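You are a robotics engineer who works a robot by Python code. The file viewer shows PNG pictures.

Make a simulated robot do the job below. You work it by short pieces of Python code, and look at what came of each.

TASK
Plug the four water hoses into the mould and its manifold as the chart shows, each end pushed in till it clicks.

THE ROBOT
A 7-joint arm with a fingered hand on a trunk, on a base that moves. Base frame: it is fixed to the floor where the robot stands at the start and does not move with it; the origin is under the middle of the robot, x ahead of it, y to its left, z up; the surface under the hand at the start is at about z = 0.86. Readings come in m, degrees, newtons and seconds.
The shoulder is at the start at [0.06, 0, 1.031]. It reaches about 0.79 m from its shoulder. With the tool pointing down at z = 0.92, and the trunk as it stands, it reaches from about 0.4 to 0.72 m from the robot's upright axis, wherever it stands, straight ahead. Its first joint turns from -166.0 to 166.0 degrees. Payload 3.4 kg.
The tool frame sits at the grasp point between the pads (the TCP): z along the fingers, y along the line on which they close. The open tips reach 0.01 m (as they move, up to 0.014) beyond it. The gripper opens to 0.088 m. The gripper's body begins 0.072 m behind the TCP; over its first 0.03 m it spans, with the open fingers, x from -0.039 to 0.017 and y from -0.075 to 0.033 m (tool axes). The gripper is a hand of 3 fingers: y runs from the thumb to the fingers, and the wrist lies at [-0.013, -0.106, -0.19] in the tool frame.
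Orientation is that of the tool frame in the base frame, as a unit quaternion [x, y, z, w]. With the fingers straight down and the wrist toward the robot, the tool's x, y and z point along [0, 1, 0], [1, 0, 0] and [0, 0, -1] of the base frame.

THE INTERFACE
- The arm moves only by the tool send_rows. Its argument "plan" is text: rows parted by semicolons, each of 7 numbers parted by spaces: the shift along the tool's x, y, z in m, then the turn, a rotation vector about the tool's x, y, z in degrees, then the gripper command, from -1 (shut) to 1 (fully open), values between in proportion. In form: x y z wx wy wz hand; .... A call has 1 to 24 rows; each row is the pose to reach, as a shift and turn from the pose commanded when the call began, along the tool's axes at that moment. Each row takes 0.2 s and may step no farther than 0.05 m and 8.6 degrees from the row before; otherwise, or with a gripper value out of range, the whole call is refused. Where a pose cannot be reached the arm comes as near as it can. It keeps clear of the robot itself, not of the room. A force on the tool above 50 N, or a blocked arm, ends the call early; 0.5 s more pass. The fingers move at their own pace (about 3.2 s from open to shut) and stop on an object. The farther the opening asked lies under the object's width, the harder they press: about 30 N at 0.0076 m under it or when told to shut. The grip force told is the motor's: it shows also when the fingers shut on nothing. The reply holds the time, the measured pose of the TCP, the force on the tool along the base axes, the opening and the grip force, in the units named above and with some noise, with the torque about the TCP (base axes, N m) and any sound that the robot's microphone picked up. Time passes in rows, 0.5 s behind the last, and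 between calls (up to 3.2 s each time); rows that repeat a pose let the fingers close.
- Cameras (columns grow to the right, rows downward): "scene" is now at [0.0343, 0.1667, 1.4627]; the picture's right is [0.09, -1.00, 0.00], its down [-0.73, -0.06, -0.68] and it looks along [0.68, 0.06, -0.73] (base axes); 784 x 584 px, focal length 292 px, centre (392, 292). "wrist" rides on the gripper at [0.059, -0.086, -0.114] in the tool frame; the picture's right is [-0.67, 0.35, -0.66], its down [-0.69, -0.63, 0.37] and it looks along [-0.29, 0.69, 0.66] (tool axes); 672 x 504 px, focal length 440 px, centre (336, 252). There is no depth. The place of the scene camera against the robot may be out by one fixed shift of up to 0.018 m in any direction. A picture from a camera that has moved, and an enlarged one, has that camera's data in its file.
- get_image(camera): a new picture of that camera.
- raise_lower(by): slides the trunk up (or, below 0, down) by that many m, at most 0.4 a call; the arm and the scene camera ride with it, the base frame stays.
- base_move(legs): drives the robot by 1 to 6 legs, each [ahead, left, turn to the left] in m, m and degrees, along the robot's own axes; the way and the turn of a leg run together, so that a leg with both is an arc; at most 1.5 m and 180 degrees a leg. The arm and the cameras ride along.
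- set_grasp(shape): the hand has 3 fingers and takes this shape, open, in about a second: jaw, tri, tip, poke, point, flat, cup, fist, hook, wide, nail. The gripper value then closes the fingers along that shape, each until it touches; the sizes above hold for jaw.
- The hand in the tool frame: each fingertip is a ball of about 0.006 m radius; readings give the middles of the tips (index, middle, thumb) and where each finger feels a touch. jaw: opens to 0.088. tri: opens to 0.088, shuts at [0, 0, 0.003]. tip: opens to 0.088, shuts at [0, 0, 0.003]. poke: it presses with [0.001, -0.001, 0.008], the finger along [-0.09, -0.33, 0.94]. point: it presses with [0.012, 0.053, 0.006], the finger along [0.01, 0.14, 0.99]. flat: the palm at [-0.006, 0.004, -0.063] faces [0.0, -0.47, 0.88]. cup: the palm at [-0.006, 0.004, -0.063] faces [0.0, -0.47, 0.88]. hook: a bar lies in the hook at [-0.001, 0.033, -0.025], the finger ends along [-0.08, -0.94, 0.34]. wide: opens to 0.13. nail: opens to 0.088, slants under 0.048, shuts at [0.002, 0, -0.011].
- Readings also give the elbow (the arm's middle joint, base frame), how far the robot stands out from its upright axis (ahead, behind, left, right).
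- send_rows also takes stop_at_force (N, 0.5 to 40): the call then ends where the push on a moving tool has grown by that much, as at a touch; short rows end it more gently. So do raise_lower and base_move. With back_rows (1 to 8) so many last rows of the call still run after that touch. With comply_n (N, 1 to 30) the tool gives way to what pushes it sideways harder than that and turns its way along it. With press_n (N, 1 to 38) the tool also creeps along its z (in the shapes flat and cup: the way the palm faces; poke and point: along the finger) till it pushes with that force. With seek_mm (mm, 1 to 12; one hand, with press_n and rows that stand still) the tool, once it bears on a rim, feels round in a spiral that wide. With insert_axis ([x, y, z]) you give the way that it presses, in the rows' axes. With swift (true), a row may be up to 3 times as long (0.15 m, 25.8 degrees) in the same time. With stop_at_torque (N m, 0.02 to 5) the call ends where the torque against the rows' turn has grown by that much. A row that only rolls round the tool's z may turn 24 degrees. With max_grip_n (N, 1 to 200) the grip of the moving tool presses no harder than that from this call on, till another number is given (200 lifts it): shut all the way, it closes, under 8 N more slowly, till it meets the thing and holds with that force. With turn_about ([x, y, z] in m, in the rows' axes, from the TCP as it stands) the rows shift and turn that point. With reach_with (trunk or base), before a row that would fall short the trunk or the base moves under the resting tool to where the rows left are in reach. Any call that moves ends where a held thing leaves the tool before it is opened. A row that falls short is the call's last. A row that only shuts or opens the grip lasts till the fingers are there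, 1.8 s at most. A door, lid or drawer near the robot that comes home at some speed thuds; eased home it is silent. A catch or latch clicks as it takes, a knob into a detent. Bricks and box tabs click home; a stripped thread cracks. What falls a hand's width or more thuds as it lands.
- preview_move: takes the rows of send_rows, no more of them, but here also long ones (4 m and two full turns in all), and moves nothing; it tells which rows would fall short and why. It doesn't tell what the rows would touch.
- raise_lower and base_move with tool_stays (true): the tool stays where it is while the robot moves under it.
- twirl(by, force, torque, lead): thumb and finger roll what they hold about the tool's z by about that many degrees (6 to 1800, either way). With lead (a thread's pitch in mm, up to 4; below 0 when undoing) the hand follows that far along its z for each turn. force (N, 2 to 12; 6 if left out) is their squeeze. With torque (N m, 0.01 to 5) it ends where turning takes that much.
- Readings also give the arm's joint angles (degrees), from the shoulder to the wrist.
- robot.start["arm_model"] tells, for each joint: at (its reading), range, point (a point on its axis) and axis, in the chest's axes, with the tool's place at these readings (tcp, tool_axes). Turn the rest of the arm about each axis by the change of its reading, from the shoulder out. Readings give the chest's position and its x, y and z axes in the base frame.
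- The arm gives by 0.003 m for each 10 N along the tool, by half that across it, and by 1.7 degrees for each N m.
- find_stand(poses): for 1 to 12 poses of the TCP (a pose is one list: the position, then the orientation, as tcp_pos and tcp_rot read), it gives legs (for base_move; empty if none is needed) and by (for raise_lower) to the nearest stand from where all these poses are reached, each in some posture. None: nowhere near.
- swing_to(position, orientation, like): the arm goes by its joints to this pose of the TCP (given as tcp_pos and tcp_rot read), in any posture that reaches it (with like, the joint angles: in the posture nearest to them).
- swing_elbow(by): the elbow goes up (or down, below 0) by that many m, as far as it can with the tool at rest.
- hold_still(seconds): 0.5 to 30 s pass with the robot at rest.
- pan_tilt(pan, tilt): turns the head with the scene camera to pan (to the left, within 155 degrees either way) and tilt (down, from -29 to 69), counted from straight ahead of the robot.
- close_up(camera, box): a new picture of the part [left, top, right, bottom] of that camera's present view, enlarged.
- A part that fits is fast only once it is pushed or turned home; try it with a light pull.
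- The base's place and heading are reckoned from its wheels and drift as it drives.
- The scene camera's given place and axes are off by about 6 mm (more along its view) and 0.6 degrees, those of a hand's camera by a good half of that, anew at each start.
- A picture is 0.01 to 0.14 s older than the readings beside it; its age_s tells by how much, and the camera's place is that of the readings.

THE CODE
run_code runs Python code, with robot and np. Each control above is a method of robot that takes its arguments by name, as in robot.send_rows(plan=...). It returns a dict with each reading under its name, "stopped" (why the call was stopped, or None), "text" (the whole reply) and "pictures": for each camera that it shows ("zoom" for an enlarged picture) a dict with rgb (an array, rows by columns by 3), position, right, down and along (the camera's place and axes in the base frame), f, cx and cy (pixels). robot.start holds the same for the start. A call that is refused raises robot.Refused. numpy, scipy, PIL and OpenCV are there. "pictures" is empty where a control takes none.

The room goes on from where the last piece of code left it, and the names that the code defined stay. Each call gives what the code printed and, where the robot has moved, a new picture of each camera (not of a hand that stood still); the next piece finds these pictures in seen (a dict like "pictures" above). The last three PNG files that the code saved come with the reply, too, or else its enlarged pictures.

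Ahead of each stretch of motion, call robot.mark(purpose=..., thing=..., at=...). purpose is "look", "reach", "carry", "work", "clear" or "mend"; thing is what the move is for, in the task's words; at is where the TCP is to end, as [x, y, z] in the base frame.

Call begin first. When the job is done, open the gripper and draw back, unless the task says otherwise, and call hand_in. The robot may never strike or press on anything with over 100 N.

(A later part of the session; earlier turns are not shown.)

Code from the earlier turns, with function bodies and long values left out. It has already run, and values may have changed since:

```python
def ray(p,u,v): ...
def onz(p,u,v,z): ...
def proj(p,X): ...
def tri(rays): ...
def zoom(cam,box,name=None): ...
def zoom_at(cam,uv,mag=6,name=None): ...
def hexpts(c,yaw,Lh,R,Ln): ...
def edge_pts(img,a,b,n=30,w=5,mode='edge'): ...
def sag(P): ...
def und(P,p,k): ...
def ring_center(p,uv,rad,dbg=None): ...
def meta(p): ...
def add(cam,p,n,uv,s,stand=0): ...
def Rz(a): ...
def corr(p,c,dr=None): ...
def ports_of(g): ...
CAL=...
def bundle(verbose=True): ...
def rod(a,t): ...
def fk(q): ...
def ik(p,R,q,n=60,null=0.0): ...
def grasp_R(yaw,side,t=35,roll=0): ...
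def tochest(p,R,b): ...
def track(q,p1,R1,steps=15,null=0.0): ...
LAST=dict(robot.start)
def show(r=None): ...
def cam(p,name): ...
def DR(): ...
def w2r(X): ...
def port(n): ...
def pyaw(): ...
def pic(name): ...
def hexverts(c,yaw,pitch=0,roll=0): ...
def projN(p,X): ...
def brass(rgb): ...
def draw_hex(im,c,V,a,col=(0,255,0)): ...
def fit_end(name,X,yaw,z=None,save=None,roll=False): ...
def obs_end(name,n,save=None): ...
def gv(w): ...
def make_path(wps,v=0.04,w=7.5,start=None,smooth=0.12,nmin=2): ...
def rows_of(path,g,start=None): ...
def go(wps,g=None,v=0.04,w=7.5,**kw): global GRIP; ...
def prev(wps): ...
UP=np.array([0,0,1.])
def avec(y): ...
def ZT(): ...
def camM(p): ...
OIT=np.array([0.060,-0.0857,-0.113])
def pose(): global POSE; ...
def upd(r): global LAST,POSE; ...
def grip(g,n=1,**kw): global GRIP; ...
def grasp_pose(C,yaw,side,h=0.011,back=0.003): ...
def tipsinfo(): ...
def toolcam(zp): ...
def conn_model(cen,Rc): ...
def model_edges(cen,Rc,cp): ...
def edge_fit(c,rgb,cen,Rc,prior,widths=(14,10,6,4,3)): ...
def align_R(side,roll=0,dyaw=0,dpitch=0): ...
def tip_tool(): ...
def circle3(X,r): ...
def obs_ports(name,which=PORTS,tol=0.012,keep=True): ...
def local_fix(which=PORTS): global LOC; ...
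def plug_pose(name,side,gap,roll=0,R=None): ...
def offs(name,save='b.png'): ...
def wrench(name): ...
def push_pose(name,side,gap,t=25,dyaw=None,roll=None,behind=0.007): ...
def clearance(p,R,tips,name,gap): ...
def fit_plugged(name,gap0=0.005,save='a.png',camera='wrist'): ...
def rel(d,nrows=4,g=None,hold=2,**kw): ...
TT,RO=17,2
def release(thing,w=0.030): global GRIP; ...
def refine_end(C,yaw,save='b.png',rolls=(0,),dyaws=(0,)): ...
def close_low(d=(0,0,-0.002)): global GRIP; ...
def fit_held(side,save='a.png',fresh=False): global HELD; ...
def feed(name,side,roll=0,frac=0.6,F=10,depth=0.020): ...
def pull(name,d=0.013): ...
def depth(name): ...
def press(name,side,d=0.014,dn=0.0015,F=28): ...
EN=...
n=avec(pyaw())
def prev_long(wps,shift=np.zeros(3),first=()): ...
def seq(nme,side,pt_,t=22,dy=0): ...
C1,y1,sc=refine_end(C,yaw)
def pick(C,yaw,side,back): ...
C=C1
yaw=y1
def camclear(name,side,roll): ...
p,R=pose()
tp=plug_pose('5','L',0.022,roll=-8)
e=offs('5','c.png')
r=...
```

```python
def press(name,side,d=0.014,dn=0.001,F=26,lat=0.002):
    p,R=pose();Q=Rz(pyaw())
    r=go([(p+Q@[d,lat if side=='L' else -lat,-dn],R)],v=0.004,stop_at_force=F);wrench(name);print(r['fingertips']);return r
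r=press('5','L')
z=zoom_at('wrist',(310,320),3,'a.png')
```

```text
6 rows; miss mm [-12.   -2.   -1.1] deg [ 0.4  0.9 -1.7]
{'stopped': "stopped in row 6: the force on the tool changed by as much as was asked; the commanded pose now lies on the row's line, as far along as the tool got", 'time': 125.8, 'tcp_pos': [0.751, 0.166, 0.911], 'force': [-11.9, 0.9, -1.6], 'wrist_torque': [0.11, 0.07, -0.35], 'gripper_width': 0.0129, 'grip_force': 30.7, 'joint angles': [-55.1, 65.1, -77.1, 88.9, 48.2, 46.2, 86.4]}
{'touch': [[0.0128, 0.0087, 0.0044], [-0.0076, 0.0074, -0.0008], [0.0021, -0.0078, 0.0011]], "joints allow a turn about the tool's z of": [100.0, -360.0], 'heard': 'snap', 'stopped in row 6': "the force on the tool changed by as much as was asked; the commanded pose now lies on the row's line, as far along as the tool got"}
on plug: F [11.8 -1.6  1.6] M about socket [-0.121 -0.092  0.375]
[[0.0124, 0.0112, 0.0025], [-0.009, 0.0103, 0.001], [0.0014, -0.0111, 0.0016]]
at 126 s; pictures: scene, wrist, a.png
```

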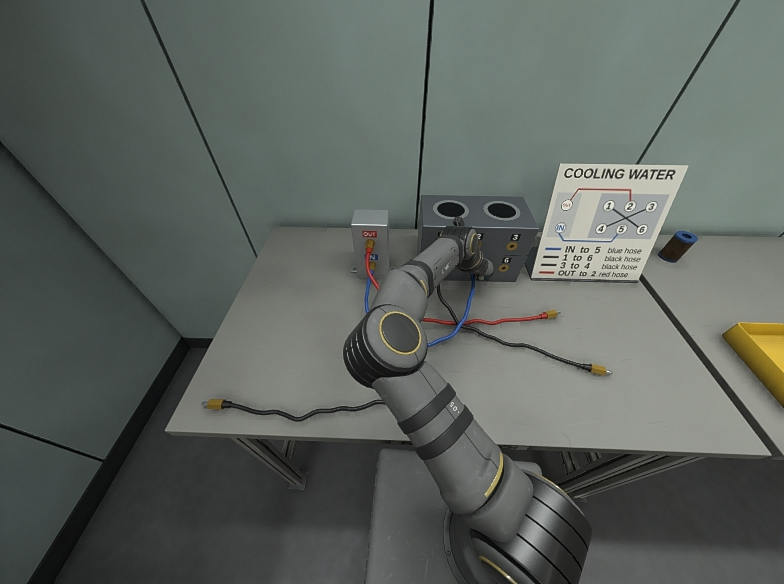

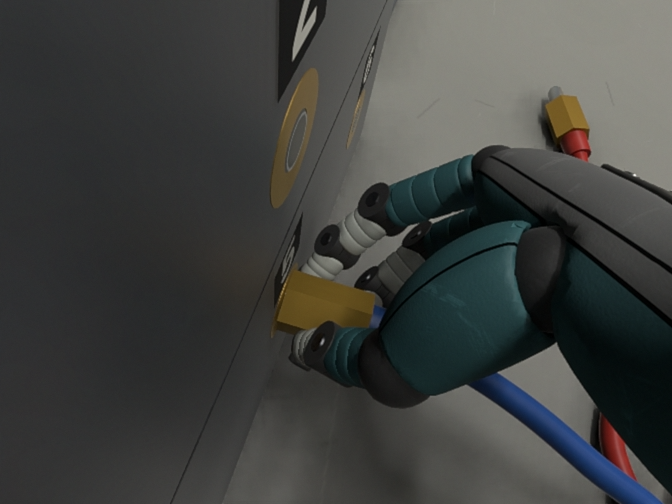

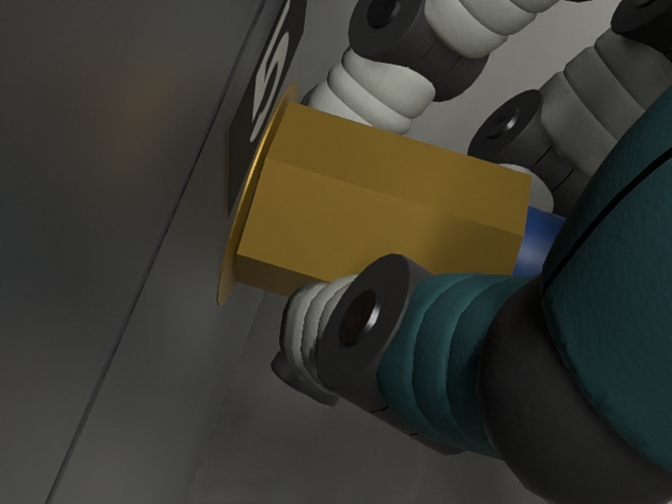

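```python
r=pull('5',0.009);z=zoom_at('wrist',(310,320),3,'a.png')
if r['mean force'][0]>1.0:
    release('blue hose end in port 5')
    z=zoom_at('wrist',(250,330),2.5,'b.png')
    C=w2r(CAL['free']['e0bk2R']);yaw=-86.8;print(C)
    pg,Rg=grasp_pose(C,yaw,'L',h=0.009,back=0.003)
    prev([(pg+[0.04,0,0.09],grasp_R(yaw+8,'L',TT,RO)),(pg+UP*0.04,Rg),(pg,Rg)])
```

```text
{'stopped': None, 'time': 127.4, 'tcp_pos': [0.75, 0.1684, 0.9066], 'force': [4.3, 6.9, -7.7], 'wrist_torque': [0.11, 0.02, -0.06], 'gripper_width': 0.009, 'grip_force': 30.0, 'joint angles': [-56.3, 64.2, -76.8, 90.9, 48.6, 44.5, 85.2]}
{'mean force': [5.3, 7.42, -6.59], 'touch': [[0.0049, 0.0091, -0.0012], [-0.0072, 0.0077, -0.0048], [0.003, -0.0039, 0.0005]], "joints allow a turn about the tool's z of": [110.0, -360.0]}
on plug: F [-5.7 -7.1  6.6] M about socket [-0.149  0.19   0.247]
{'stopped': None, 'time': 131.3, 'tcp_pos': [0.7249, 0.1571, 0.944], 'force': [0.0, 0.1, 0.1], 'wrist_torque': [0.03, -0.02, 0.01], 'gripper_width': 0.0306, 'grip_force': 0.0, 'joint angles': [-60.9, 58.5, -81.5, 96.8, 45.7, 45.6, 82.1]}
{"joints allow a turn about the tool's z of": [110.0, -360.0]}
[0.3846 0.2275 0.8708]
15 every row is in reach
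fingertips at the last pose, as now bent (base frame): [[0.366, 0.224, 0.872], [0.365, 0.237, 0.868], [0.409, 0.231, 0.869]]
at 131 s; pictures: scene, wrist, a.png, b.png
```

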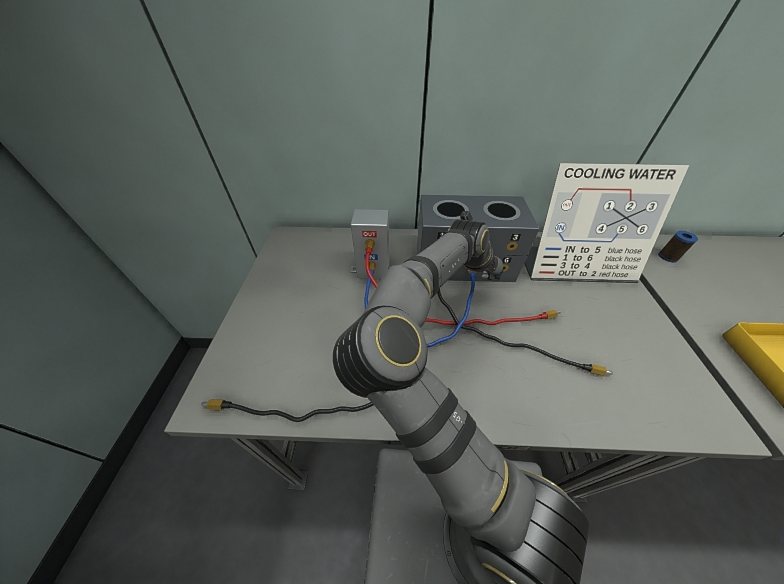

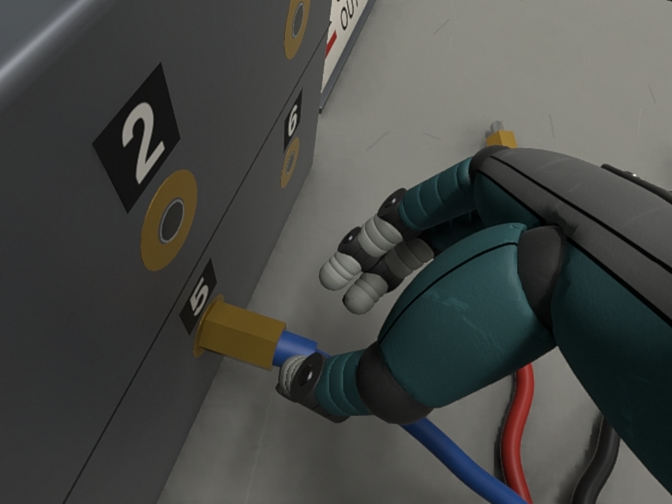

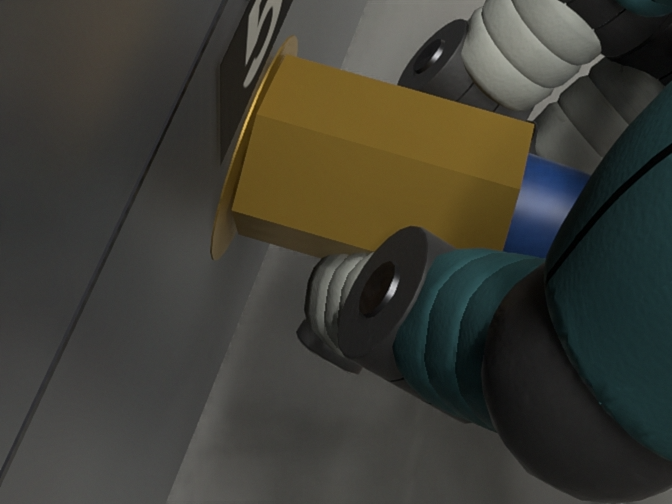

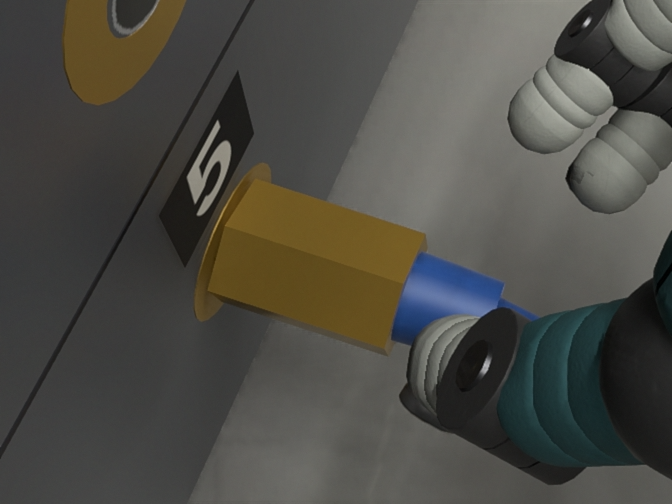

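```python
robot.mark(purpose='reach',thing='right end of the second black hose',at=pg.tolist())
r=go([(pg+[0.04,0,0.09],grasp_R(yaw+8,'L',TT,RO)),(pg+UP*0.04-0.01*avec(yaw),Rg)],v=0.035,w=7.5)
C1,y1,sc=refine_end(C,yaw)
```

```text
15 rows; miss mm [2.6 2.7 2.1] deg [-0.5 -0.  -0. ]
{'stopped': None, 'time': 134.8, 'tcp_pos': [0.3846, 0.2412, 0.9141], 'force': [-0.9, 0.0, 0.3], 'wrist_torque': [-0.02, 0.01, 0.02], 'gripper_width': 0.0306, 'grip_force': 0.0, 'joint angles': [-97.0, 73.3, -94.9, 124.2, 39.7, 110.6, 150.7]}
{"joints allow a turn about the tool's z of": [30.0, -40.0]}
refined [0.3865 0.2304 0.8694] shift mm [ 1.9  2.8 -1.4] ypr [-86.8  -0.2   0.4] score 130 130
at 135 s; pictures: scene, wrist, b.png
```

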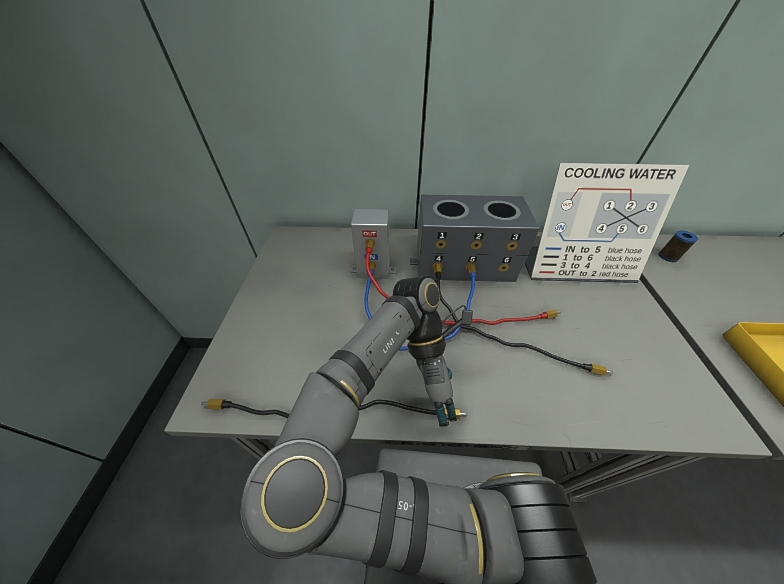

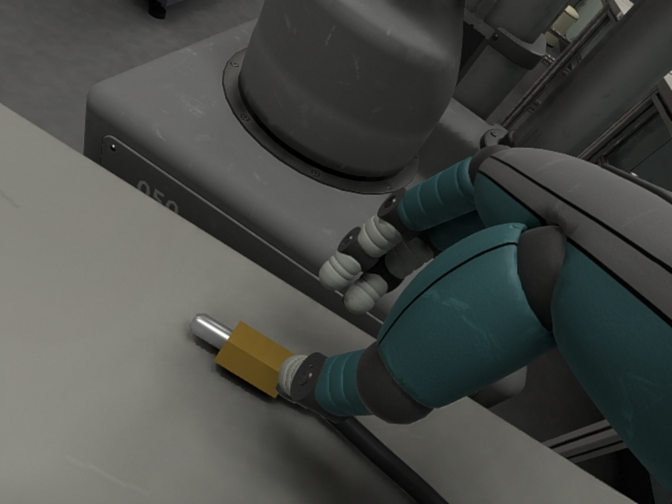

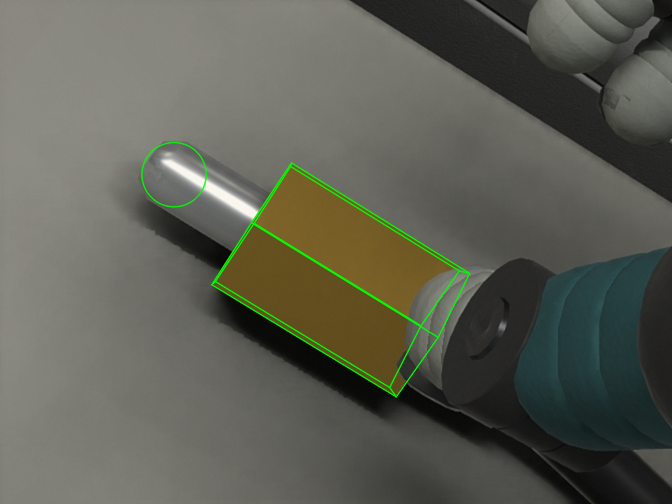

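```python
C=C1;yaw=y1;pick(C,yaw,'L',0.003)
```

```text
12 rows; miss mm [ 1.3 -0.2  2.4] deg [ 0.   0.1 -0.1]
{'stopped': "stopped in row 12: the force on the tool changed by as much as was asked; the commanded pose now lies on the row's line, as far along as the tool got", 'time': 137.8, 'tcp_pos': [0.3869, 0.2312, 0.8724], 'force': [0.9, -1.6, 3.8], 'wrist_torque': [0.02, 0.09, 0.04], 'gripper_width': 0.0307, 'grip_force': 0.1, 'joint angles': [-94.2, 75.6, -87.9, 125.7, 45.4, 105.4, 150.4]}
{'touch': [None, [-0.0135, 0.0189, 0.0087], None], "joints allow a turn about the tool's z of": [40.0, -50.0], 'stopped in row 12': "the force on the tool changed by as much as was asked; the commanded pose now lies on the row's line, as far along as the tool got"}
[0.3878 0.2332 0.8691]
tip heights [np.float64(0.0085), np.float64(0.0044), np.float64(0.0052)] touch heights [None, np.float64(-0.0025), None]
{'stopped': None, 'time': 140.0, 'tcp_pos': [0.3876, 0.231, 0.8711], 'force': [-1.2, -0.1, 4.2], 'wrist_torque': [0.0, 0.06, -0.02], 'gripper_width': 0.0151, 'grip_force': 30.0, 'joint angles': [-94.2, 75.6, -87.9, 125.8, 45.4, 105.3, 150.3]}
{'mean force': [-1.63, 0.2, 6.14], 'touch': [[0.0039, 0.0119, 0.0033], [-0.0079, 0.012, 0.0026], [0.0012, -0.0067, 0.0008]], "joints allow a turn about the tool's z of": [40.0, -50.0]}
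[[0.0037, 0.0136, 0.0036], [-0.0078, 0.0141, 0.0025], [0.0002, -0.0103, 0.0025]] [0.3874 0.2328 0.8708]
tip heights [np.float64(0.009), np.float64(0.0067), np.float64(0.0081)] touch heights [np.float64(0.0093), np.float64(0.0065), np.float64(0.0102)]
held score 127 / 127 cen [0.004  0.0022 0.0003] axis [ 0.9393 -0.0137  0.3429] yaw -86.2 pitch -3.0
  tips in plug frame [[0.7, -11.9, -0.1], [-10.5, -13.0, -2.8], [-2.6, 11.2, -6.6]]
at 140 s; pictures: scene, wrist, b.png, a.png
```

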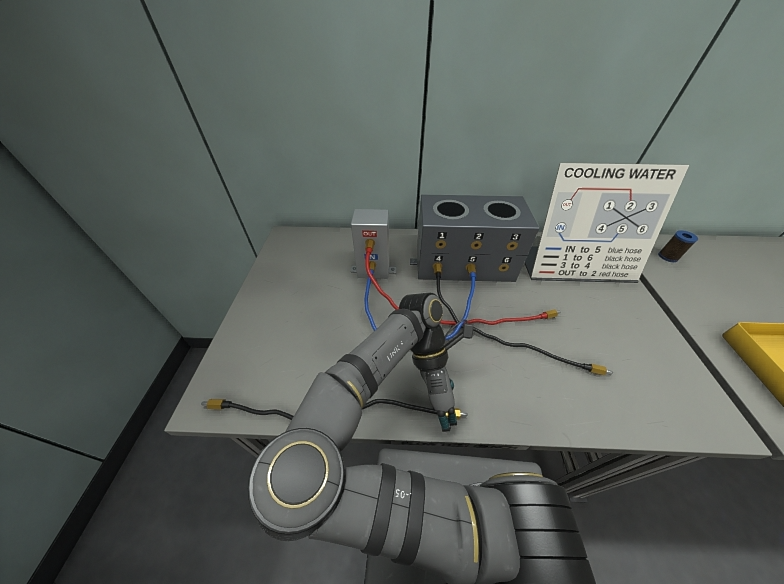

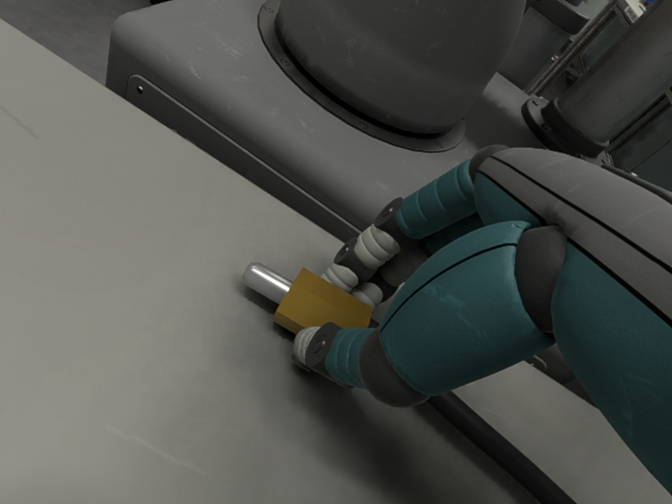

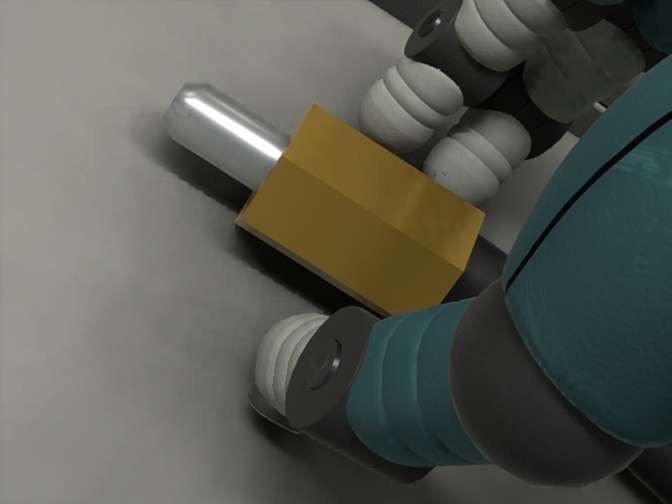

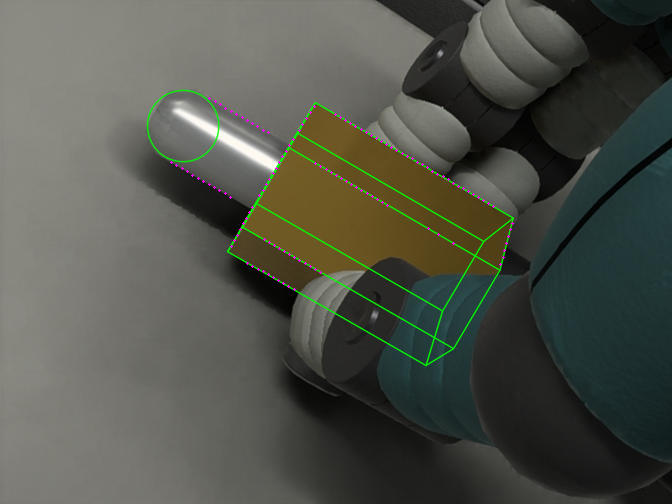

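```python
LOC=np.zeros(3);p,R=pose();RL=-24;tp=plug_pose('6','L',0.022,roll=RL);camclear('6','L',RL)
robot.mark(purpose='carry',thing='black hose end to port 6',at=tp[0].tolist())
r=go([(p+[0.008,-0.025,0.045],grasp_R(yaw+2,'L',TT+2,RO)),(np.array([0.47,0.09,0.93]),grasp_R(-68,'L',20,-4)),(np.array([0.60,0.055,0.932]),grasp_R(-32,'L',20,-14)),tp],v=0.028,w=7);print(r['fingertips'])
local_fix(['3','6']);fit_held('L',fresh=True);e=offs('6');camclear('6','L',RL)
```

```text
camera at full push (in,left,up) rel port [0.007 0.029 0.15 ]
20 rows; miss mm [-1.6 -1.2 -2.1] deg [ 0.2 -0.3 -0.2]
{'stopped': None, 'time': 144.6, 'tcp_pos': [0.7156, 0.0757, 0.914], 'force': [0.6, -0.7, 0.0], 'wrist_torque': [0.01, -0.04, -0.02], 'gripper_width': 0.0139, 'grip_force': 20.9, 'joint angles': [-33.7, 47.7, -64.0, 89.8, 44.1, 49.9, 60.3]}
{'touch': [[0.005, 0.0114, 0.0039], [-0.0078, 0.0107, 0.0003], [0.0015, -0.0074, 0.0011]], "joints allow a turn about the tool's z of": [70.0, -30.0]}
[[0.0061, 0.0146, 0.0031], [-0.0086, 0.0137, 0.0036], [0.0009, -0.0114, 0.0009]]
local ['3', '6'] [ 0.1 -1.5 -0.8] res [-0.6 -0.1  1.   0.3]
held score 134 / 135 cen [0.0044 0.0016 0.0008] axis [0.911  0.0166 0.412 ] yaw 3.3 pitch -4.3
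  tips in plug frame [[2.8, -12.9, 2.0], [-10.4, -13.9, -4.5], [-3.3, 12.1, -4.9]]
tip - port (in, left, up) mm [-23.2   1.1  -3.6] axis [ 0.9971 -0.0001 -0.0757]
camera at full push (in,left,up) rel port [-0.006  0.027  0.15 ]
at 145 s; pictures: scene, wrist, a.png, b.png
```

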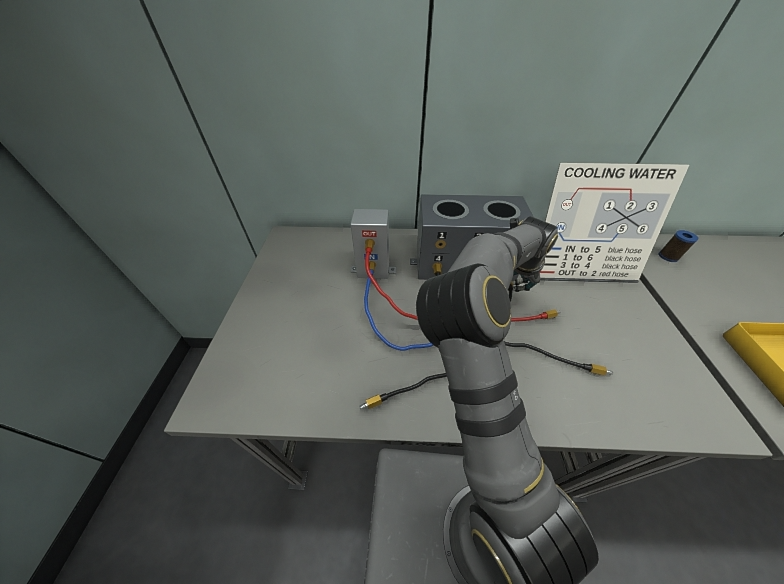

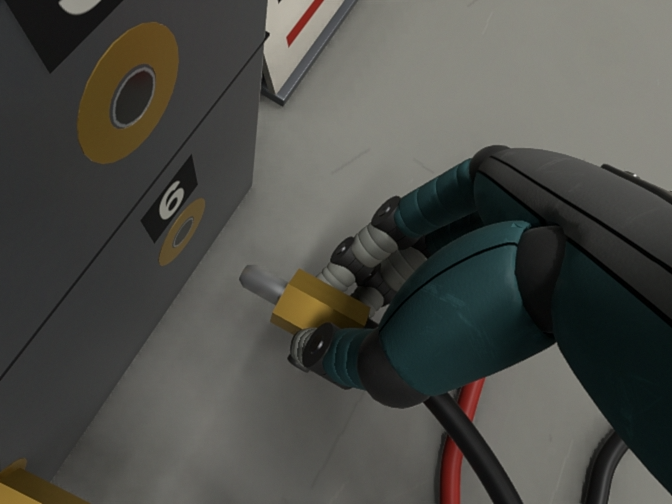

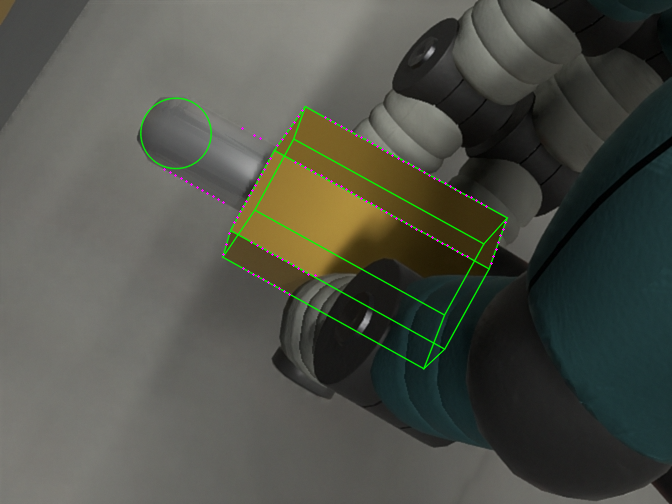

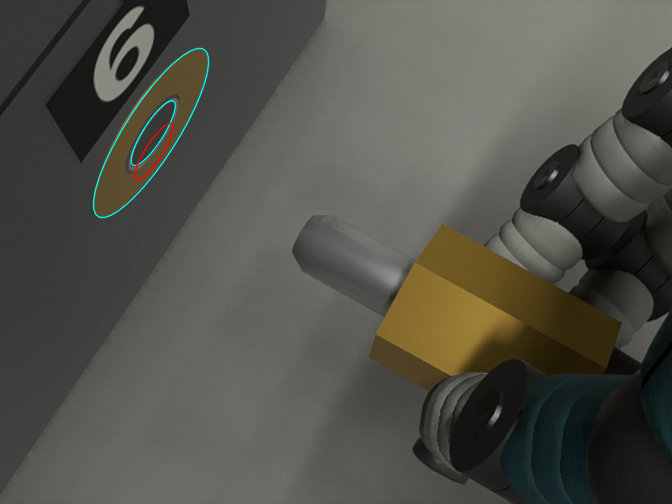

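```python
r=go([plug_pose('6','L',0.006,roll=RL)],v=0.008,w=3)
L0=LOC.copy();o=local_fix(['3','6'])
if len(o)<2: LOC=(LOC+L0)/2 if o else L0
fit_held('L');e=offs('6','c.png');camclear('6','L',RL)
if np.hypot(e[1],e[2])<0.003:
    r=feed('6','L',roll=RL);print('depth',depth('6'))
    fit_held('L')
```

```text
5 rows; miss mm [ 1.2 -0.  -1.4] deg [ 0.2 -0.   0.1]
{'stopped': None, 'time': 146.1, 'tcp_pos': [0.733, 0.0752, 0.9144], 'force': [0.3, -0.1, -0.4], 'wrist_torque': [-0.01, -0.02, -0.03], 'gripper_width': 0.0144, 'grip_force': 21.0, 'joint angles': [-32.3, 47.8, -62.0, 89.2, 46.9, 45.7, 59.6]}
{'touch': [[0.0056, 0.0106, 0.0039], [-0.0083, 0.0111, -0.0001], [0.0013, -0.0077, 0.001]], "joints allow a turn about the tool's z of": [70.0, -30.0]}
local ['3', '6'] [ 0.6 -1.7 -1.2] res [-0.8 -0.3  1.5  0.7]
held score 143 / 145 cen [0.0044 0.0015 0.0007] axis [ 0.9128 -0.001   0.4083] yaw 4.2 pitch 0.7
  tips in plug frame [[2.9, -12.1, 1.2], [-10.7, -13.8, -4.7], [-3.1, 12.1, -4.8]]
tip - port (in, left, up) mm [-5.3  0.7 -0.5] axis [0.9998 0.0164 0.0115]
camera at full push (in,left,up) rel port [-0.003  0.026  0.15 ]
11 rows; miss mm [-8.3 -0.5  0.8] deg [ 0.1  0.2 -0.4]
{'stopped': "stopped in row 11: the force on the tool changed by as much as was asked; the commanded pose now lies on the row's line, as far along as the tool got", 'time': 148.8, 'tcp_pos': [0.7509, 0.0733, 0.9168], 'force': [-5.3, -0.4, -0.3], 'wrist_torque': [0.0, -0.03, -0.02], 'gripper_width': 0.0141, 'grip_force': 30.2, 'joint angles': [-29.4, 51.4, -61.3, 82.2, 46.4, 49.1, 63.2]}
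{'touch': [[0.0033, 0.0107, 0.0029], [-0.0087, 0.0101, -0.001], [-0.0003, -0.0083, 0.0007]], "joints allow a turn about the tool's z of": [50.0, -30.0], 'stopped in row 11': "the force on the tool changed by as much as was asked; the commanded pose now lies on the row's line, as far along as the tool got"}
on plug: F [5.3 0.1 0.3] M about socket [0.002 0.033 0.018]
depth 0.011674978225348166
held score 132 / 134 cen [0.0022 0.0011 0.0001] axis [ 0.9055 -0.0373  0.4227] yaw 5.6 pitch 0.0
  tips in plug frame [[2.5, -12.0, 0.9], [-10.4, -13.6, -3.4], [-1.4, 11.7, -6.4]]
at 149 s; pictures: scene, wrist, c.png, a.png
```

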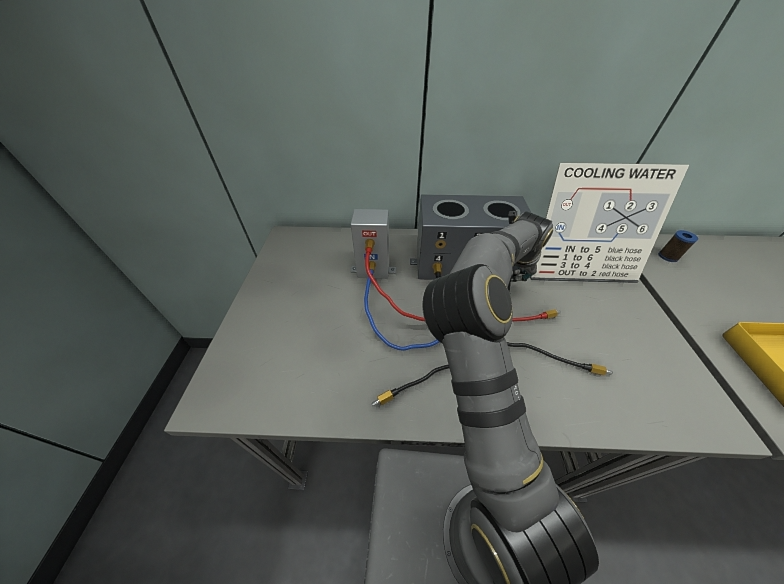

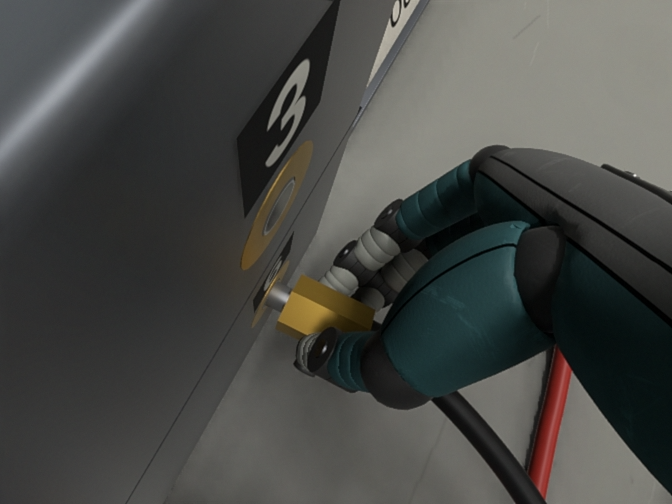

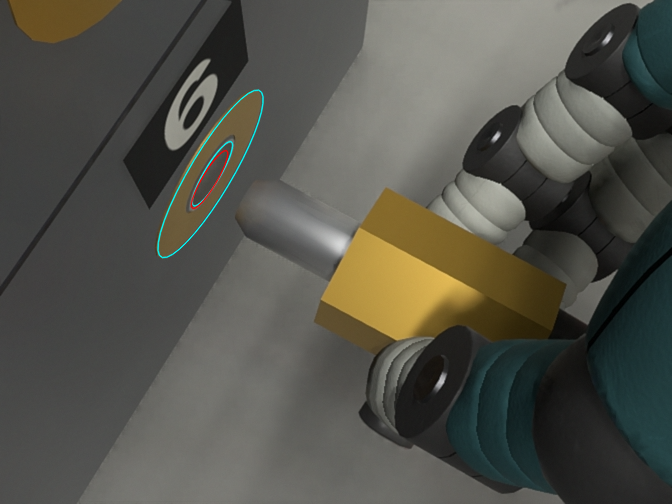

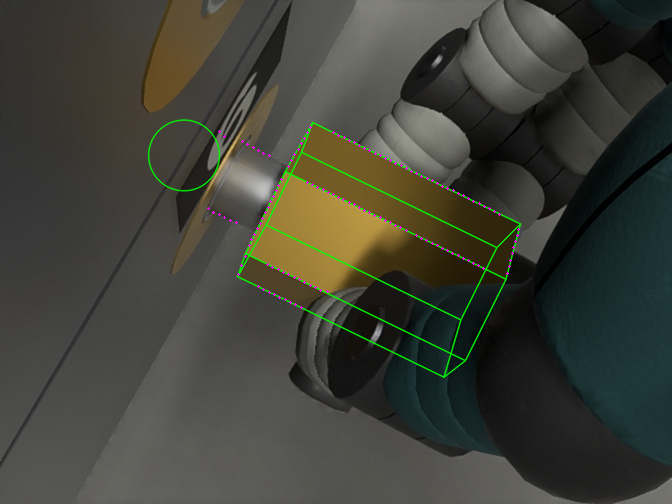

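```python
r=press('6','L',d=0.0135,lat=0.0015,dn=0.0005)
z=zoom_at('wrist',(310,320),3,'a.png')
```

```text
6 rows; miss mm [-3.5 -2.3  1.1] deg [-0.   0.2  0.3]
{'stopped': None, 'time': 150.4, 'tcp_pos': [0.7598, 0.0759, 0.9157], 'force': [-12.7, -0.1, -0.5], 'wrist_torque': [-0.04, 0.04, -0.13], 'gripper_width': 0.0141, 'grip_force': 29.9, 'joint angles': [-27.7, 53.1, -60.6, 78.5, 46.2, 50.6, 64.4]}
{'touch': [[0.0018, 0.0113, 0.0025], [-0.009, 0.0113, 0.0016], [-0.003, -0.0085, 0.0001]], "joints allow a turn about the tool's z of": [40.0, -30.0], 'heard': 'snap'}
on plug: F [12.7 -0.6  0.5] M about socket [ 0.037 -0.038  0.151]
[[0.0031, 0.0138, 0.0032], [-0.0103, 0.0126, 0.0029], [-0.0026, -0.0111, 0.0011]]
at 150 s; pictures: scene, wrist, a.png
```

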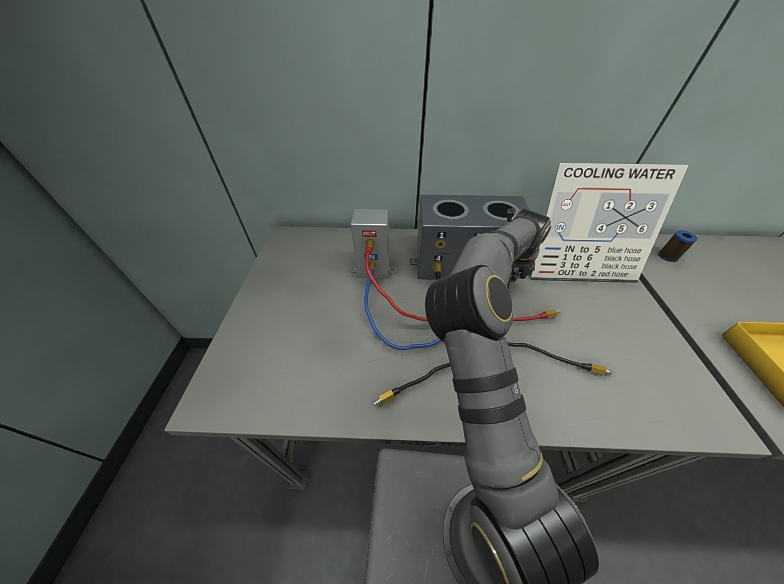

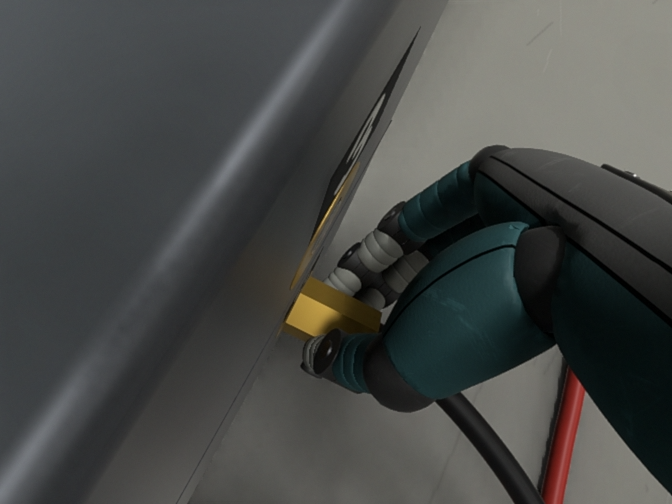

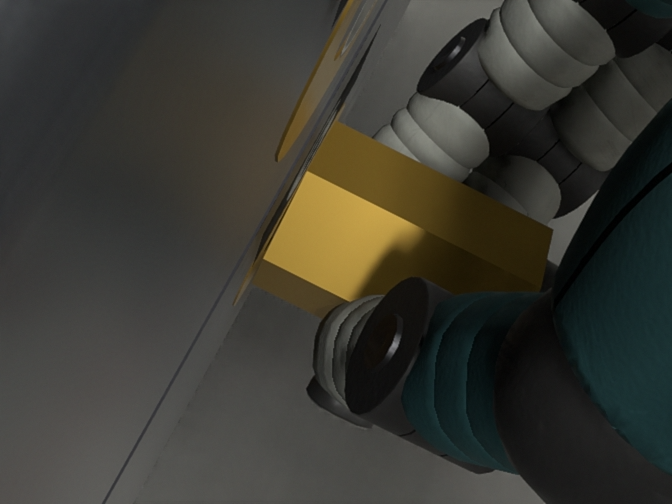

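```python
r=pull('6',0.010)
if r['mean force'][0]>1.0:
    release('black hose end in port 6')
    z=zoom_at('wrist',(250,330),2.5,'a.png')
    C,yaw,*_=fit_end('scene',*EN['redR'],roll=True,save='b.png')
    TT,RO=12,2
    pg,Rg=grasp_pose(C,yaw,'R',h=0.009,back=0.005)
    Ri=grasp_R(pyaw()+3,'R',12,-22)
    prev([(pg+[0.01,0.02,0.09],grasp_R(yaw-15,'R',TT,RO)),(pg+UP*0.04,Rg),(pg,Rg),(pg+UP*0.06,Rg),(port('2')-0.06*n,Ri),(port('2')-0.008*n,Ri)])
```

```text
{'stopped': None, 'time': 152.1, 'tcp_pos': [0.7572, 0.0766, 0.9147], 'force': [3.5, -0.3, 0.3], 'wrist_torque': [0.0, -0.05, -0.1], 'gripper_width': 0.0134, 'grip_force': 30.1, 'joint angles': [-28.9, 51.8, -60.8, 81.0, 46.1, 49.4, 63.7]}
{'mean force': [0.98, -1.4, -1.53], 'touch': [[0.0067, 0.0123, 0.0042], [-0.0092, 0.0099, 0.0007], [0.0001, -0.0067, 0.0004]], "joints allow a turn about the tool's z of": [50.0, -30.0]}
on plug: F [-0.9  1.5  1.5] M about socket [0.005 0.083 0.07 ]
at 152 s; pictures: scene, wrist
```

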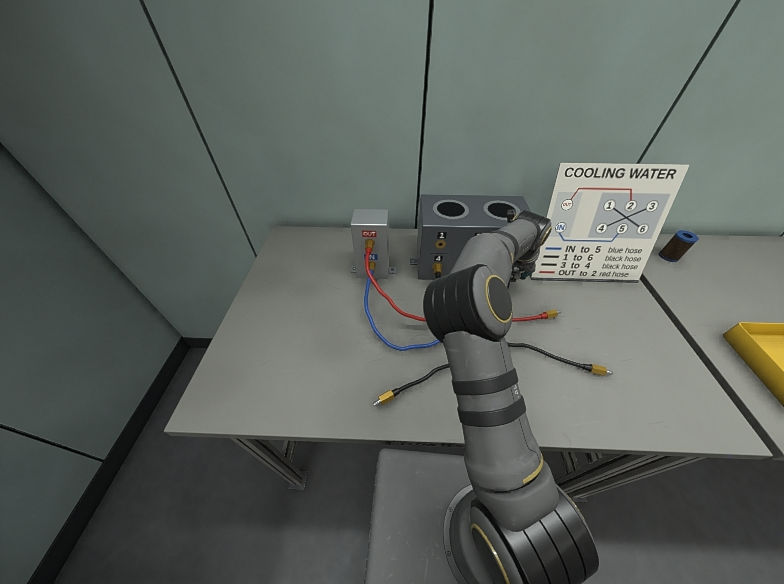

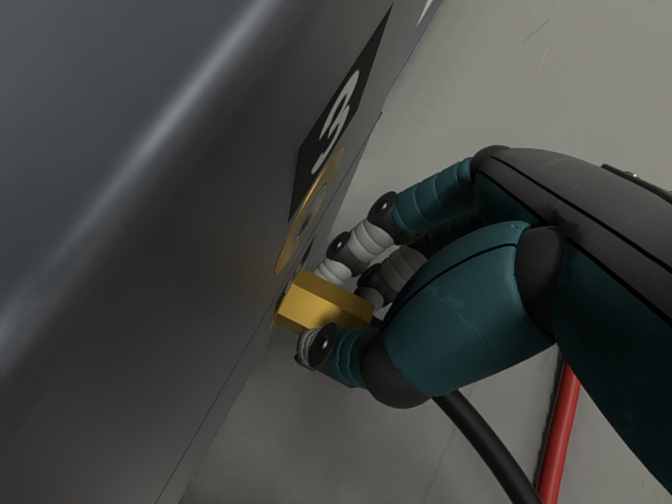

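```python
release('black hose end in port 6')
z=zoom_at('wrist',(250,330),2.5,'a.png')
C,yaw,*_=fit_end('scene',*EN['redR'],roll=True,save='b.png')
TT,RO=12,2
pg,Rg=grasp_pose(C,yaw,'R',h=0.009,back=0.005)
Ri=grasp_R(pyaw()+3,'R',12,-22)
prev([(pg+[0.01,0.02,0.09],grasp_R(yaw-15,'R',TT,RO)),(pg+UP*0.04,Rg),(pg,Rg),(pg+UP*0.06,Rg),(port('2')-0.06*n,Ri),(port('2')-0.008*n,Ri)]);
```

```text
{'stopped': None, 'time': 154.9, 'tcp_pos': [0.7403, 0.0591, 0.9497], 'force': [-0.5, 0.4, 0.6], 'wrist_torque': [-0.03, 0.01, -0.03], 'gripper_width': 0.0312, 'grip_force': 0.0, 'joint angles': [-29.3, 46.9, -63.3, 82.8, 43.6, 51.8, 61.7]}
{"joints allow a turn about the tool's z of": [50.0, -40.0]}
scene end [ 0.6585 -0.0325  0.8707] yaw -70.4 roll -4 grow -1.2 rms 1.15 px (0.43 mm/px)
33 would fall short: row 21, 22, 23, 24 (row 21: joint 6, 7 at its end (1 is at the shoulder); short by 0.006 m and 61.0 degrees; another posture of the arm reaches the last pose; with reach_with the robot looks for a place from which the rows are in reach)
fingertips at the last pose, as now bent (base frame): [[0.753, 0.184, 0.981], [0.767, 0.187, 0.984], [0.763, 0.146, 0.998]]
at 155 s; pictures: scene, wrist, a.png, b.png
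```

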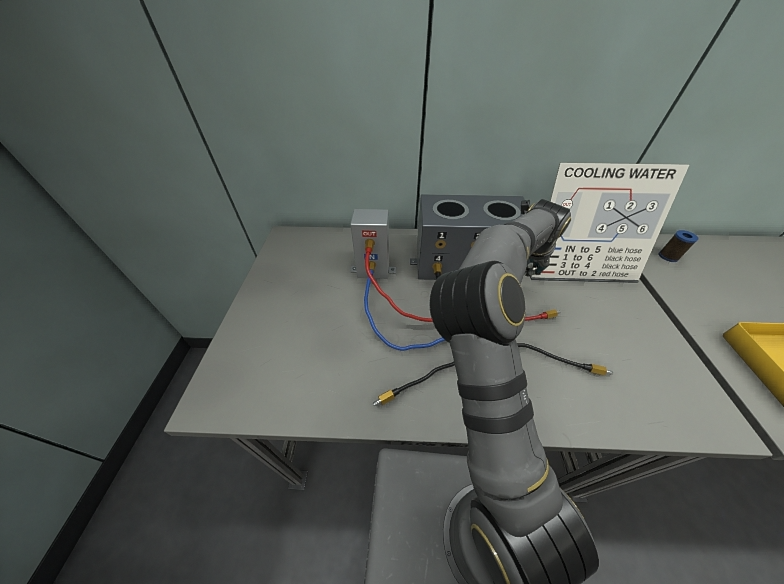

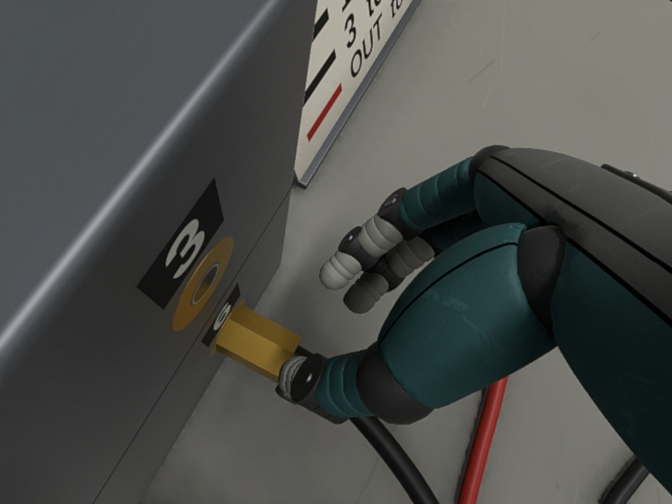

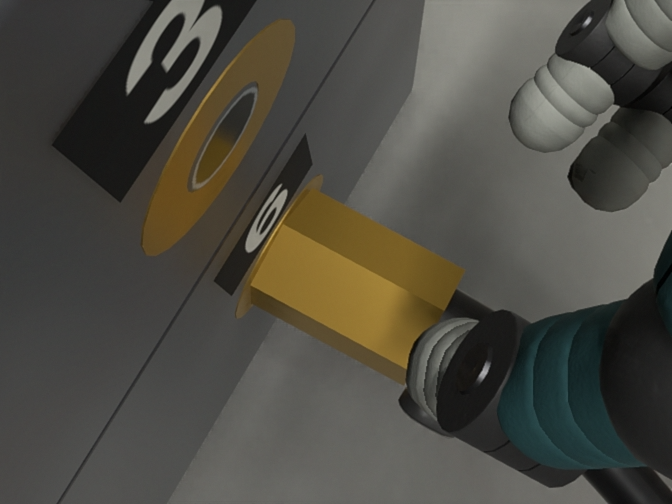

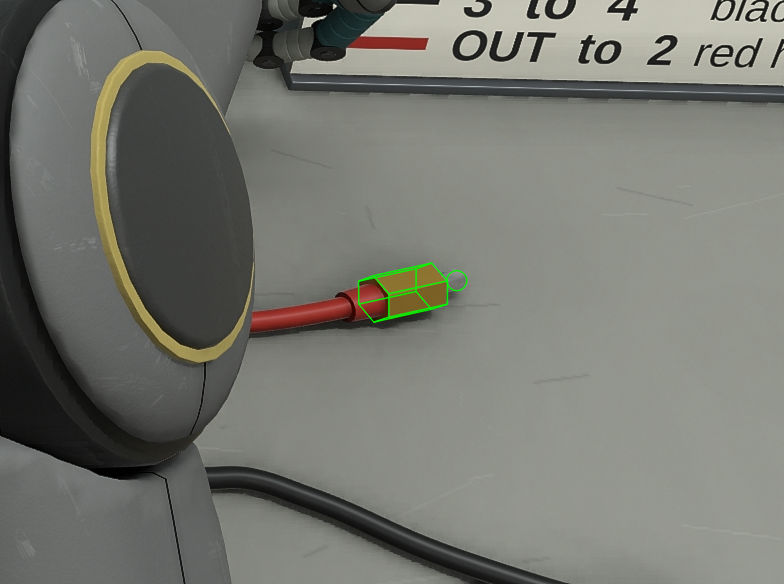

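```python
b=[*LAST['chest position'][:2],0,LAST['chest position'][2]];B=np.array([b[0],b[1],b[3]]);q0=np.array(LAST['joint angles'])
ph=pg+UP*0.07
for seed in ([40,30,0,100,40,25,-60],[55,35,25,100,25,20,-70],[68,40,42,100,0,25,-60]):
    q1,e,ps=ik(*tochest(ph,Rg,b),seed);print(q1.round(0),e)
    for s_ in np.linspace(0,1,7):
        p_,R_,ps,_=fk(q0+(q1-q0)*s_);print('    tcp',(p_+B).round(3),'cam',(p_+B+R_@OIT).round(3),'knuckle',(p_+B+R_@[0,0.055,-0.04]).round(3))
    q=q1
    for tp in [(pg,Rg),(pg+UP*0.06,Rg),(port('2')-0.06*n,Ri),(port('2')-0.008*n,Ri)]:
        q,e,ps=track(q,*tochest(*tp,b),steps=10);print('  ->',q.round(0),round(e,4),np.linalg.norm(ps[5]-ps[1]).round(3))
```

```text
[ 43.  21.  13. 102.  39.  30. -85.] 8.251531811327718e-05
    tcp [0.741 0.058 0.95 ] cam [0.748 0.084 1.101] knuckle [ 0.729 -0.008  0.961]
    tcp [0.715 0.036 0.913] cam [0.724 0.065 1.064] knuckle [ 0.724 -0.03   0.924]
    tcp [0.692 0.023 0.894] cam [0.69  0.058 1.044] knuckle [ 0.722 -0.036  0.907]
    tcp [0.675 0.014 0.889] cam [0.651 0.054 1.036] knuckle [ 0.722 -0.032  0.908]
    tcp [0.664 0.003 0.897] cam [0.611 0.049 1.034] knuckle [ 0.72  -0.023  0.926]
    tcp [ 0.659 -0.011  0.915] cam [0.575 0.038 1.034] knuckle [ 0.715 -0.012  0.953]
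    tcp [ 0.658 -0.027  0.941] cam [0.546 0.02  1.036] knuckle [ 0.705 -0.002  0.982]
  -> [ 48.  30.  19. 105.  47.  20. -99.] 0.0001 0.404
  -> [ 44.  22.  14. 103.  41.  28. -87.] 0.0001 0.413
  -> [  18.   35.   21.   66.    5.   72. -105.] 0.0 0.516
  -> [  11.   53.   19.   36.    1.   84. -102.] 0.0 0.565
[ 59.  23.  32. 102.  25.  27. -76.] 4.007352096189649e-06
    tcp [0.741 0.058 0.95 ] cam [0.748 0.084 1.101] knuckle [ 0.729 -0.008  0.961]
    tcp [0.71  0.031 0.899] cam [0.723 0.059 1.049] knuckle [ 0.718 -0.035  0.909]
    tcp [0.683 0.02  0.872] cam [0.689 0.051 1.022] knuckle [ 0.712 -0.041  0.882]
    tcp [0.666 0.013 0.866] cam [0.65  0.049 1.015] knuckle [ 0.712 -0.034  0.881]
    tcp [0.658 0.004 0.878] cam [0.611 0.046 1.019] knuckle [ 0.714 -0.023  0.904]
    tcp [ 0.656 -0.01   0.904] cam [0.575 0.037 1.026] knuckle [ 0.713 -0.012  0.941]
    tcp [ 0.658 -0.027  0.941] cam [0.546 0.02  1.036] knuckle [ 0.705 -0.002  0.982]
  -> [ 61.  33.  34. 105.  26.  16. -83.] 0.0001 0.404
  -> [ 59.  24.  32. 103.  26.  25. -77.] 0.0001 0.413
  -> [ 28.  39.  39.  66.  -7.  73. -98.] 0.0 0.516
  -> [ 16.  55.  35.  36. -12.  85. -98.] 0.0 0.565
[ 73.  29.  50. 102.   4.  25. -60.] 2.997683840849378e-06
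    tcp [0.741 0.058 0.95 ] cam [0.748 0.084 1.101] knuckle [ 0.729 -0.008  0.961]
    tcp [0.701 0.026 0.88 ] cam [0.722 0.054 1.03 ] knuckle [ 0.708 -0.041  0.89 ]
    tcp [0.668 0.017 0.842] cam [0.686 0.047 0.992] knuckle [ 0.696 -0.045  0.85 ]
    tcp [0.649 0.015 0.834] cam [0.647 0.049 0.984] knuckle [ 0.696 -0.034  0.844]
    tcp [0.645 0.009 0.851] cam [0.609 0.048 0.995] knuckle [ 0.703 -0.02   0.872]
    tcp [ 0.65  -0.006  0.888] cam [0.574 0.039 1.014] knuckle [ 0.708 -0.009  0.922]
    tcp [ 0.658 -0.027  0.941] cam [0.546 0.02  1.036] knuckle [ 0.705 -0.002  0.982]
  -> [ 70.  37.  46. 105.   1.  15. -62.] 0.0001 0.404
  -> [ 73.  30.  50. 103.   4.  24. -60.] 0.0001 0.413
  -> [ 36.  45.  56.  66. -21.  74. -91.] 0.0 0.516
  -> [ 20.  59.  51.  36. -27.  86. -95.] 0.0 0.565
at 155 s; pictures: none, as the robot has not moved
```

```python
robot.mark(purpose='reach',thing='right end of the red hose',at=pg.tolist())
r=go([(pg+[0.01,0.02,0.08],grasp_R(yaw-15,'R',TT,RO)),(pg+UP*0.04,Rg)],v=0.03,w=7.5);print(r['elbow'])
C1,y1,sc=refine_end(C,yaw)
prev([(pg,Rg),(pg+UP*0.06,Rg),(port('2')-0.06*n,Ri),(port('2')-0.008*n,Ri)]);
```

```text
19 rows; miss mm [-0.1 -0.1  2.7] deg [-0.   0.1  0.1]
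{'stopped': None, 'time': 159.4, 'tcp_pos': [0.6569, -0.0275, 0.9134], 'force': [0.3, 0.7, 0.1], 'wrist_torque': [0.01, -0.02, 0.02], 'gripper_width': 0.0311, 'grip_force': 0.1, 'joint angles': [19.9, 24.2, -14.4, 102.9, 60.1, 33.0, -101.0]}
{"joints allow a turn about the tool's z of": [40.0, -110.0]}
[0.3242, 0.1218, 1.2536]
refined [ 0.6582 -0.0316  0.8706] shift mm [-0.3  0.8 -0.1] ypr [-68.6   0.1  -0.2] score 113 118
17 every row is in reach
fingertips at the last pose, as now bent (base frame): [[0.753, 0.184, 0.979], [0.767, 0.187, 0.982], [0.763, 0.146, 0.996]]
at 159 s; pictures: scene, wrist, b.png
```

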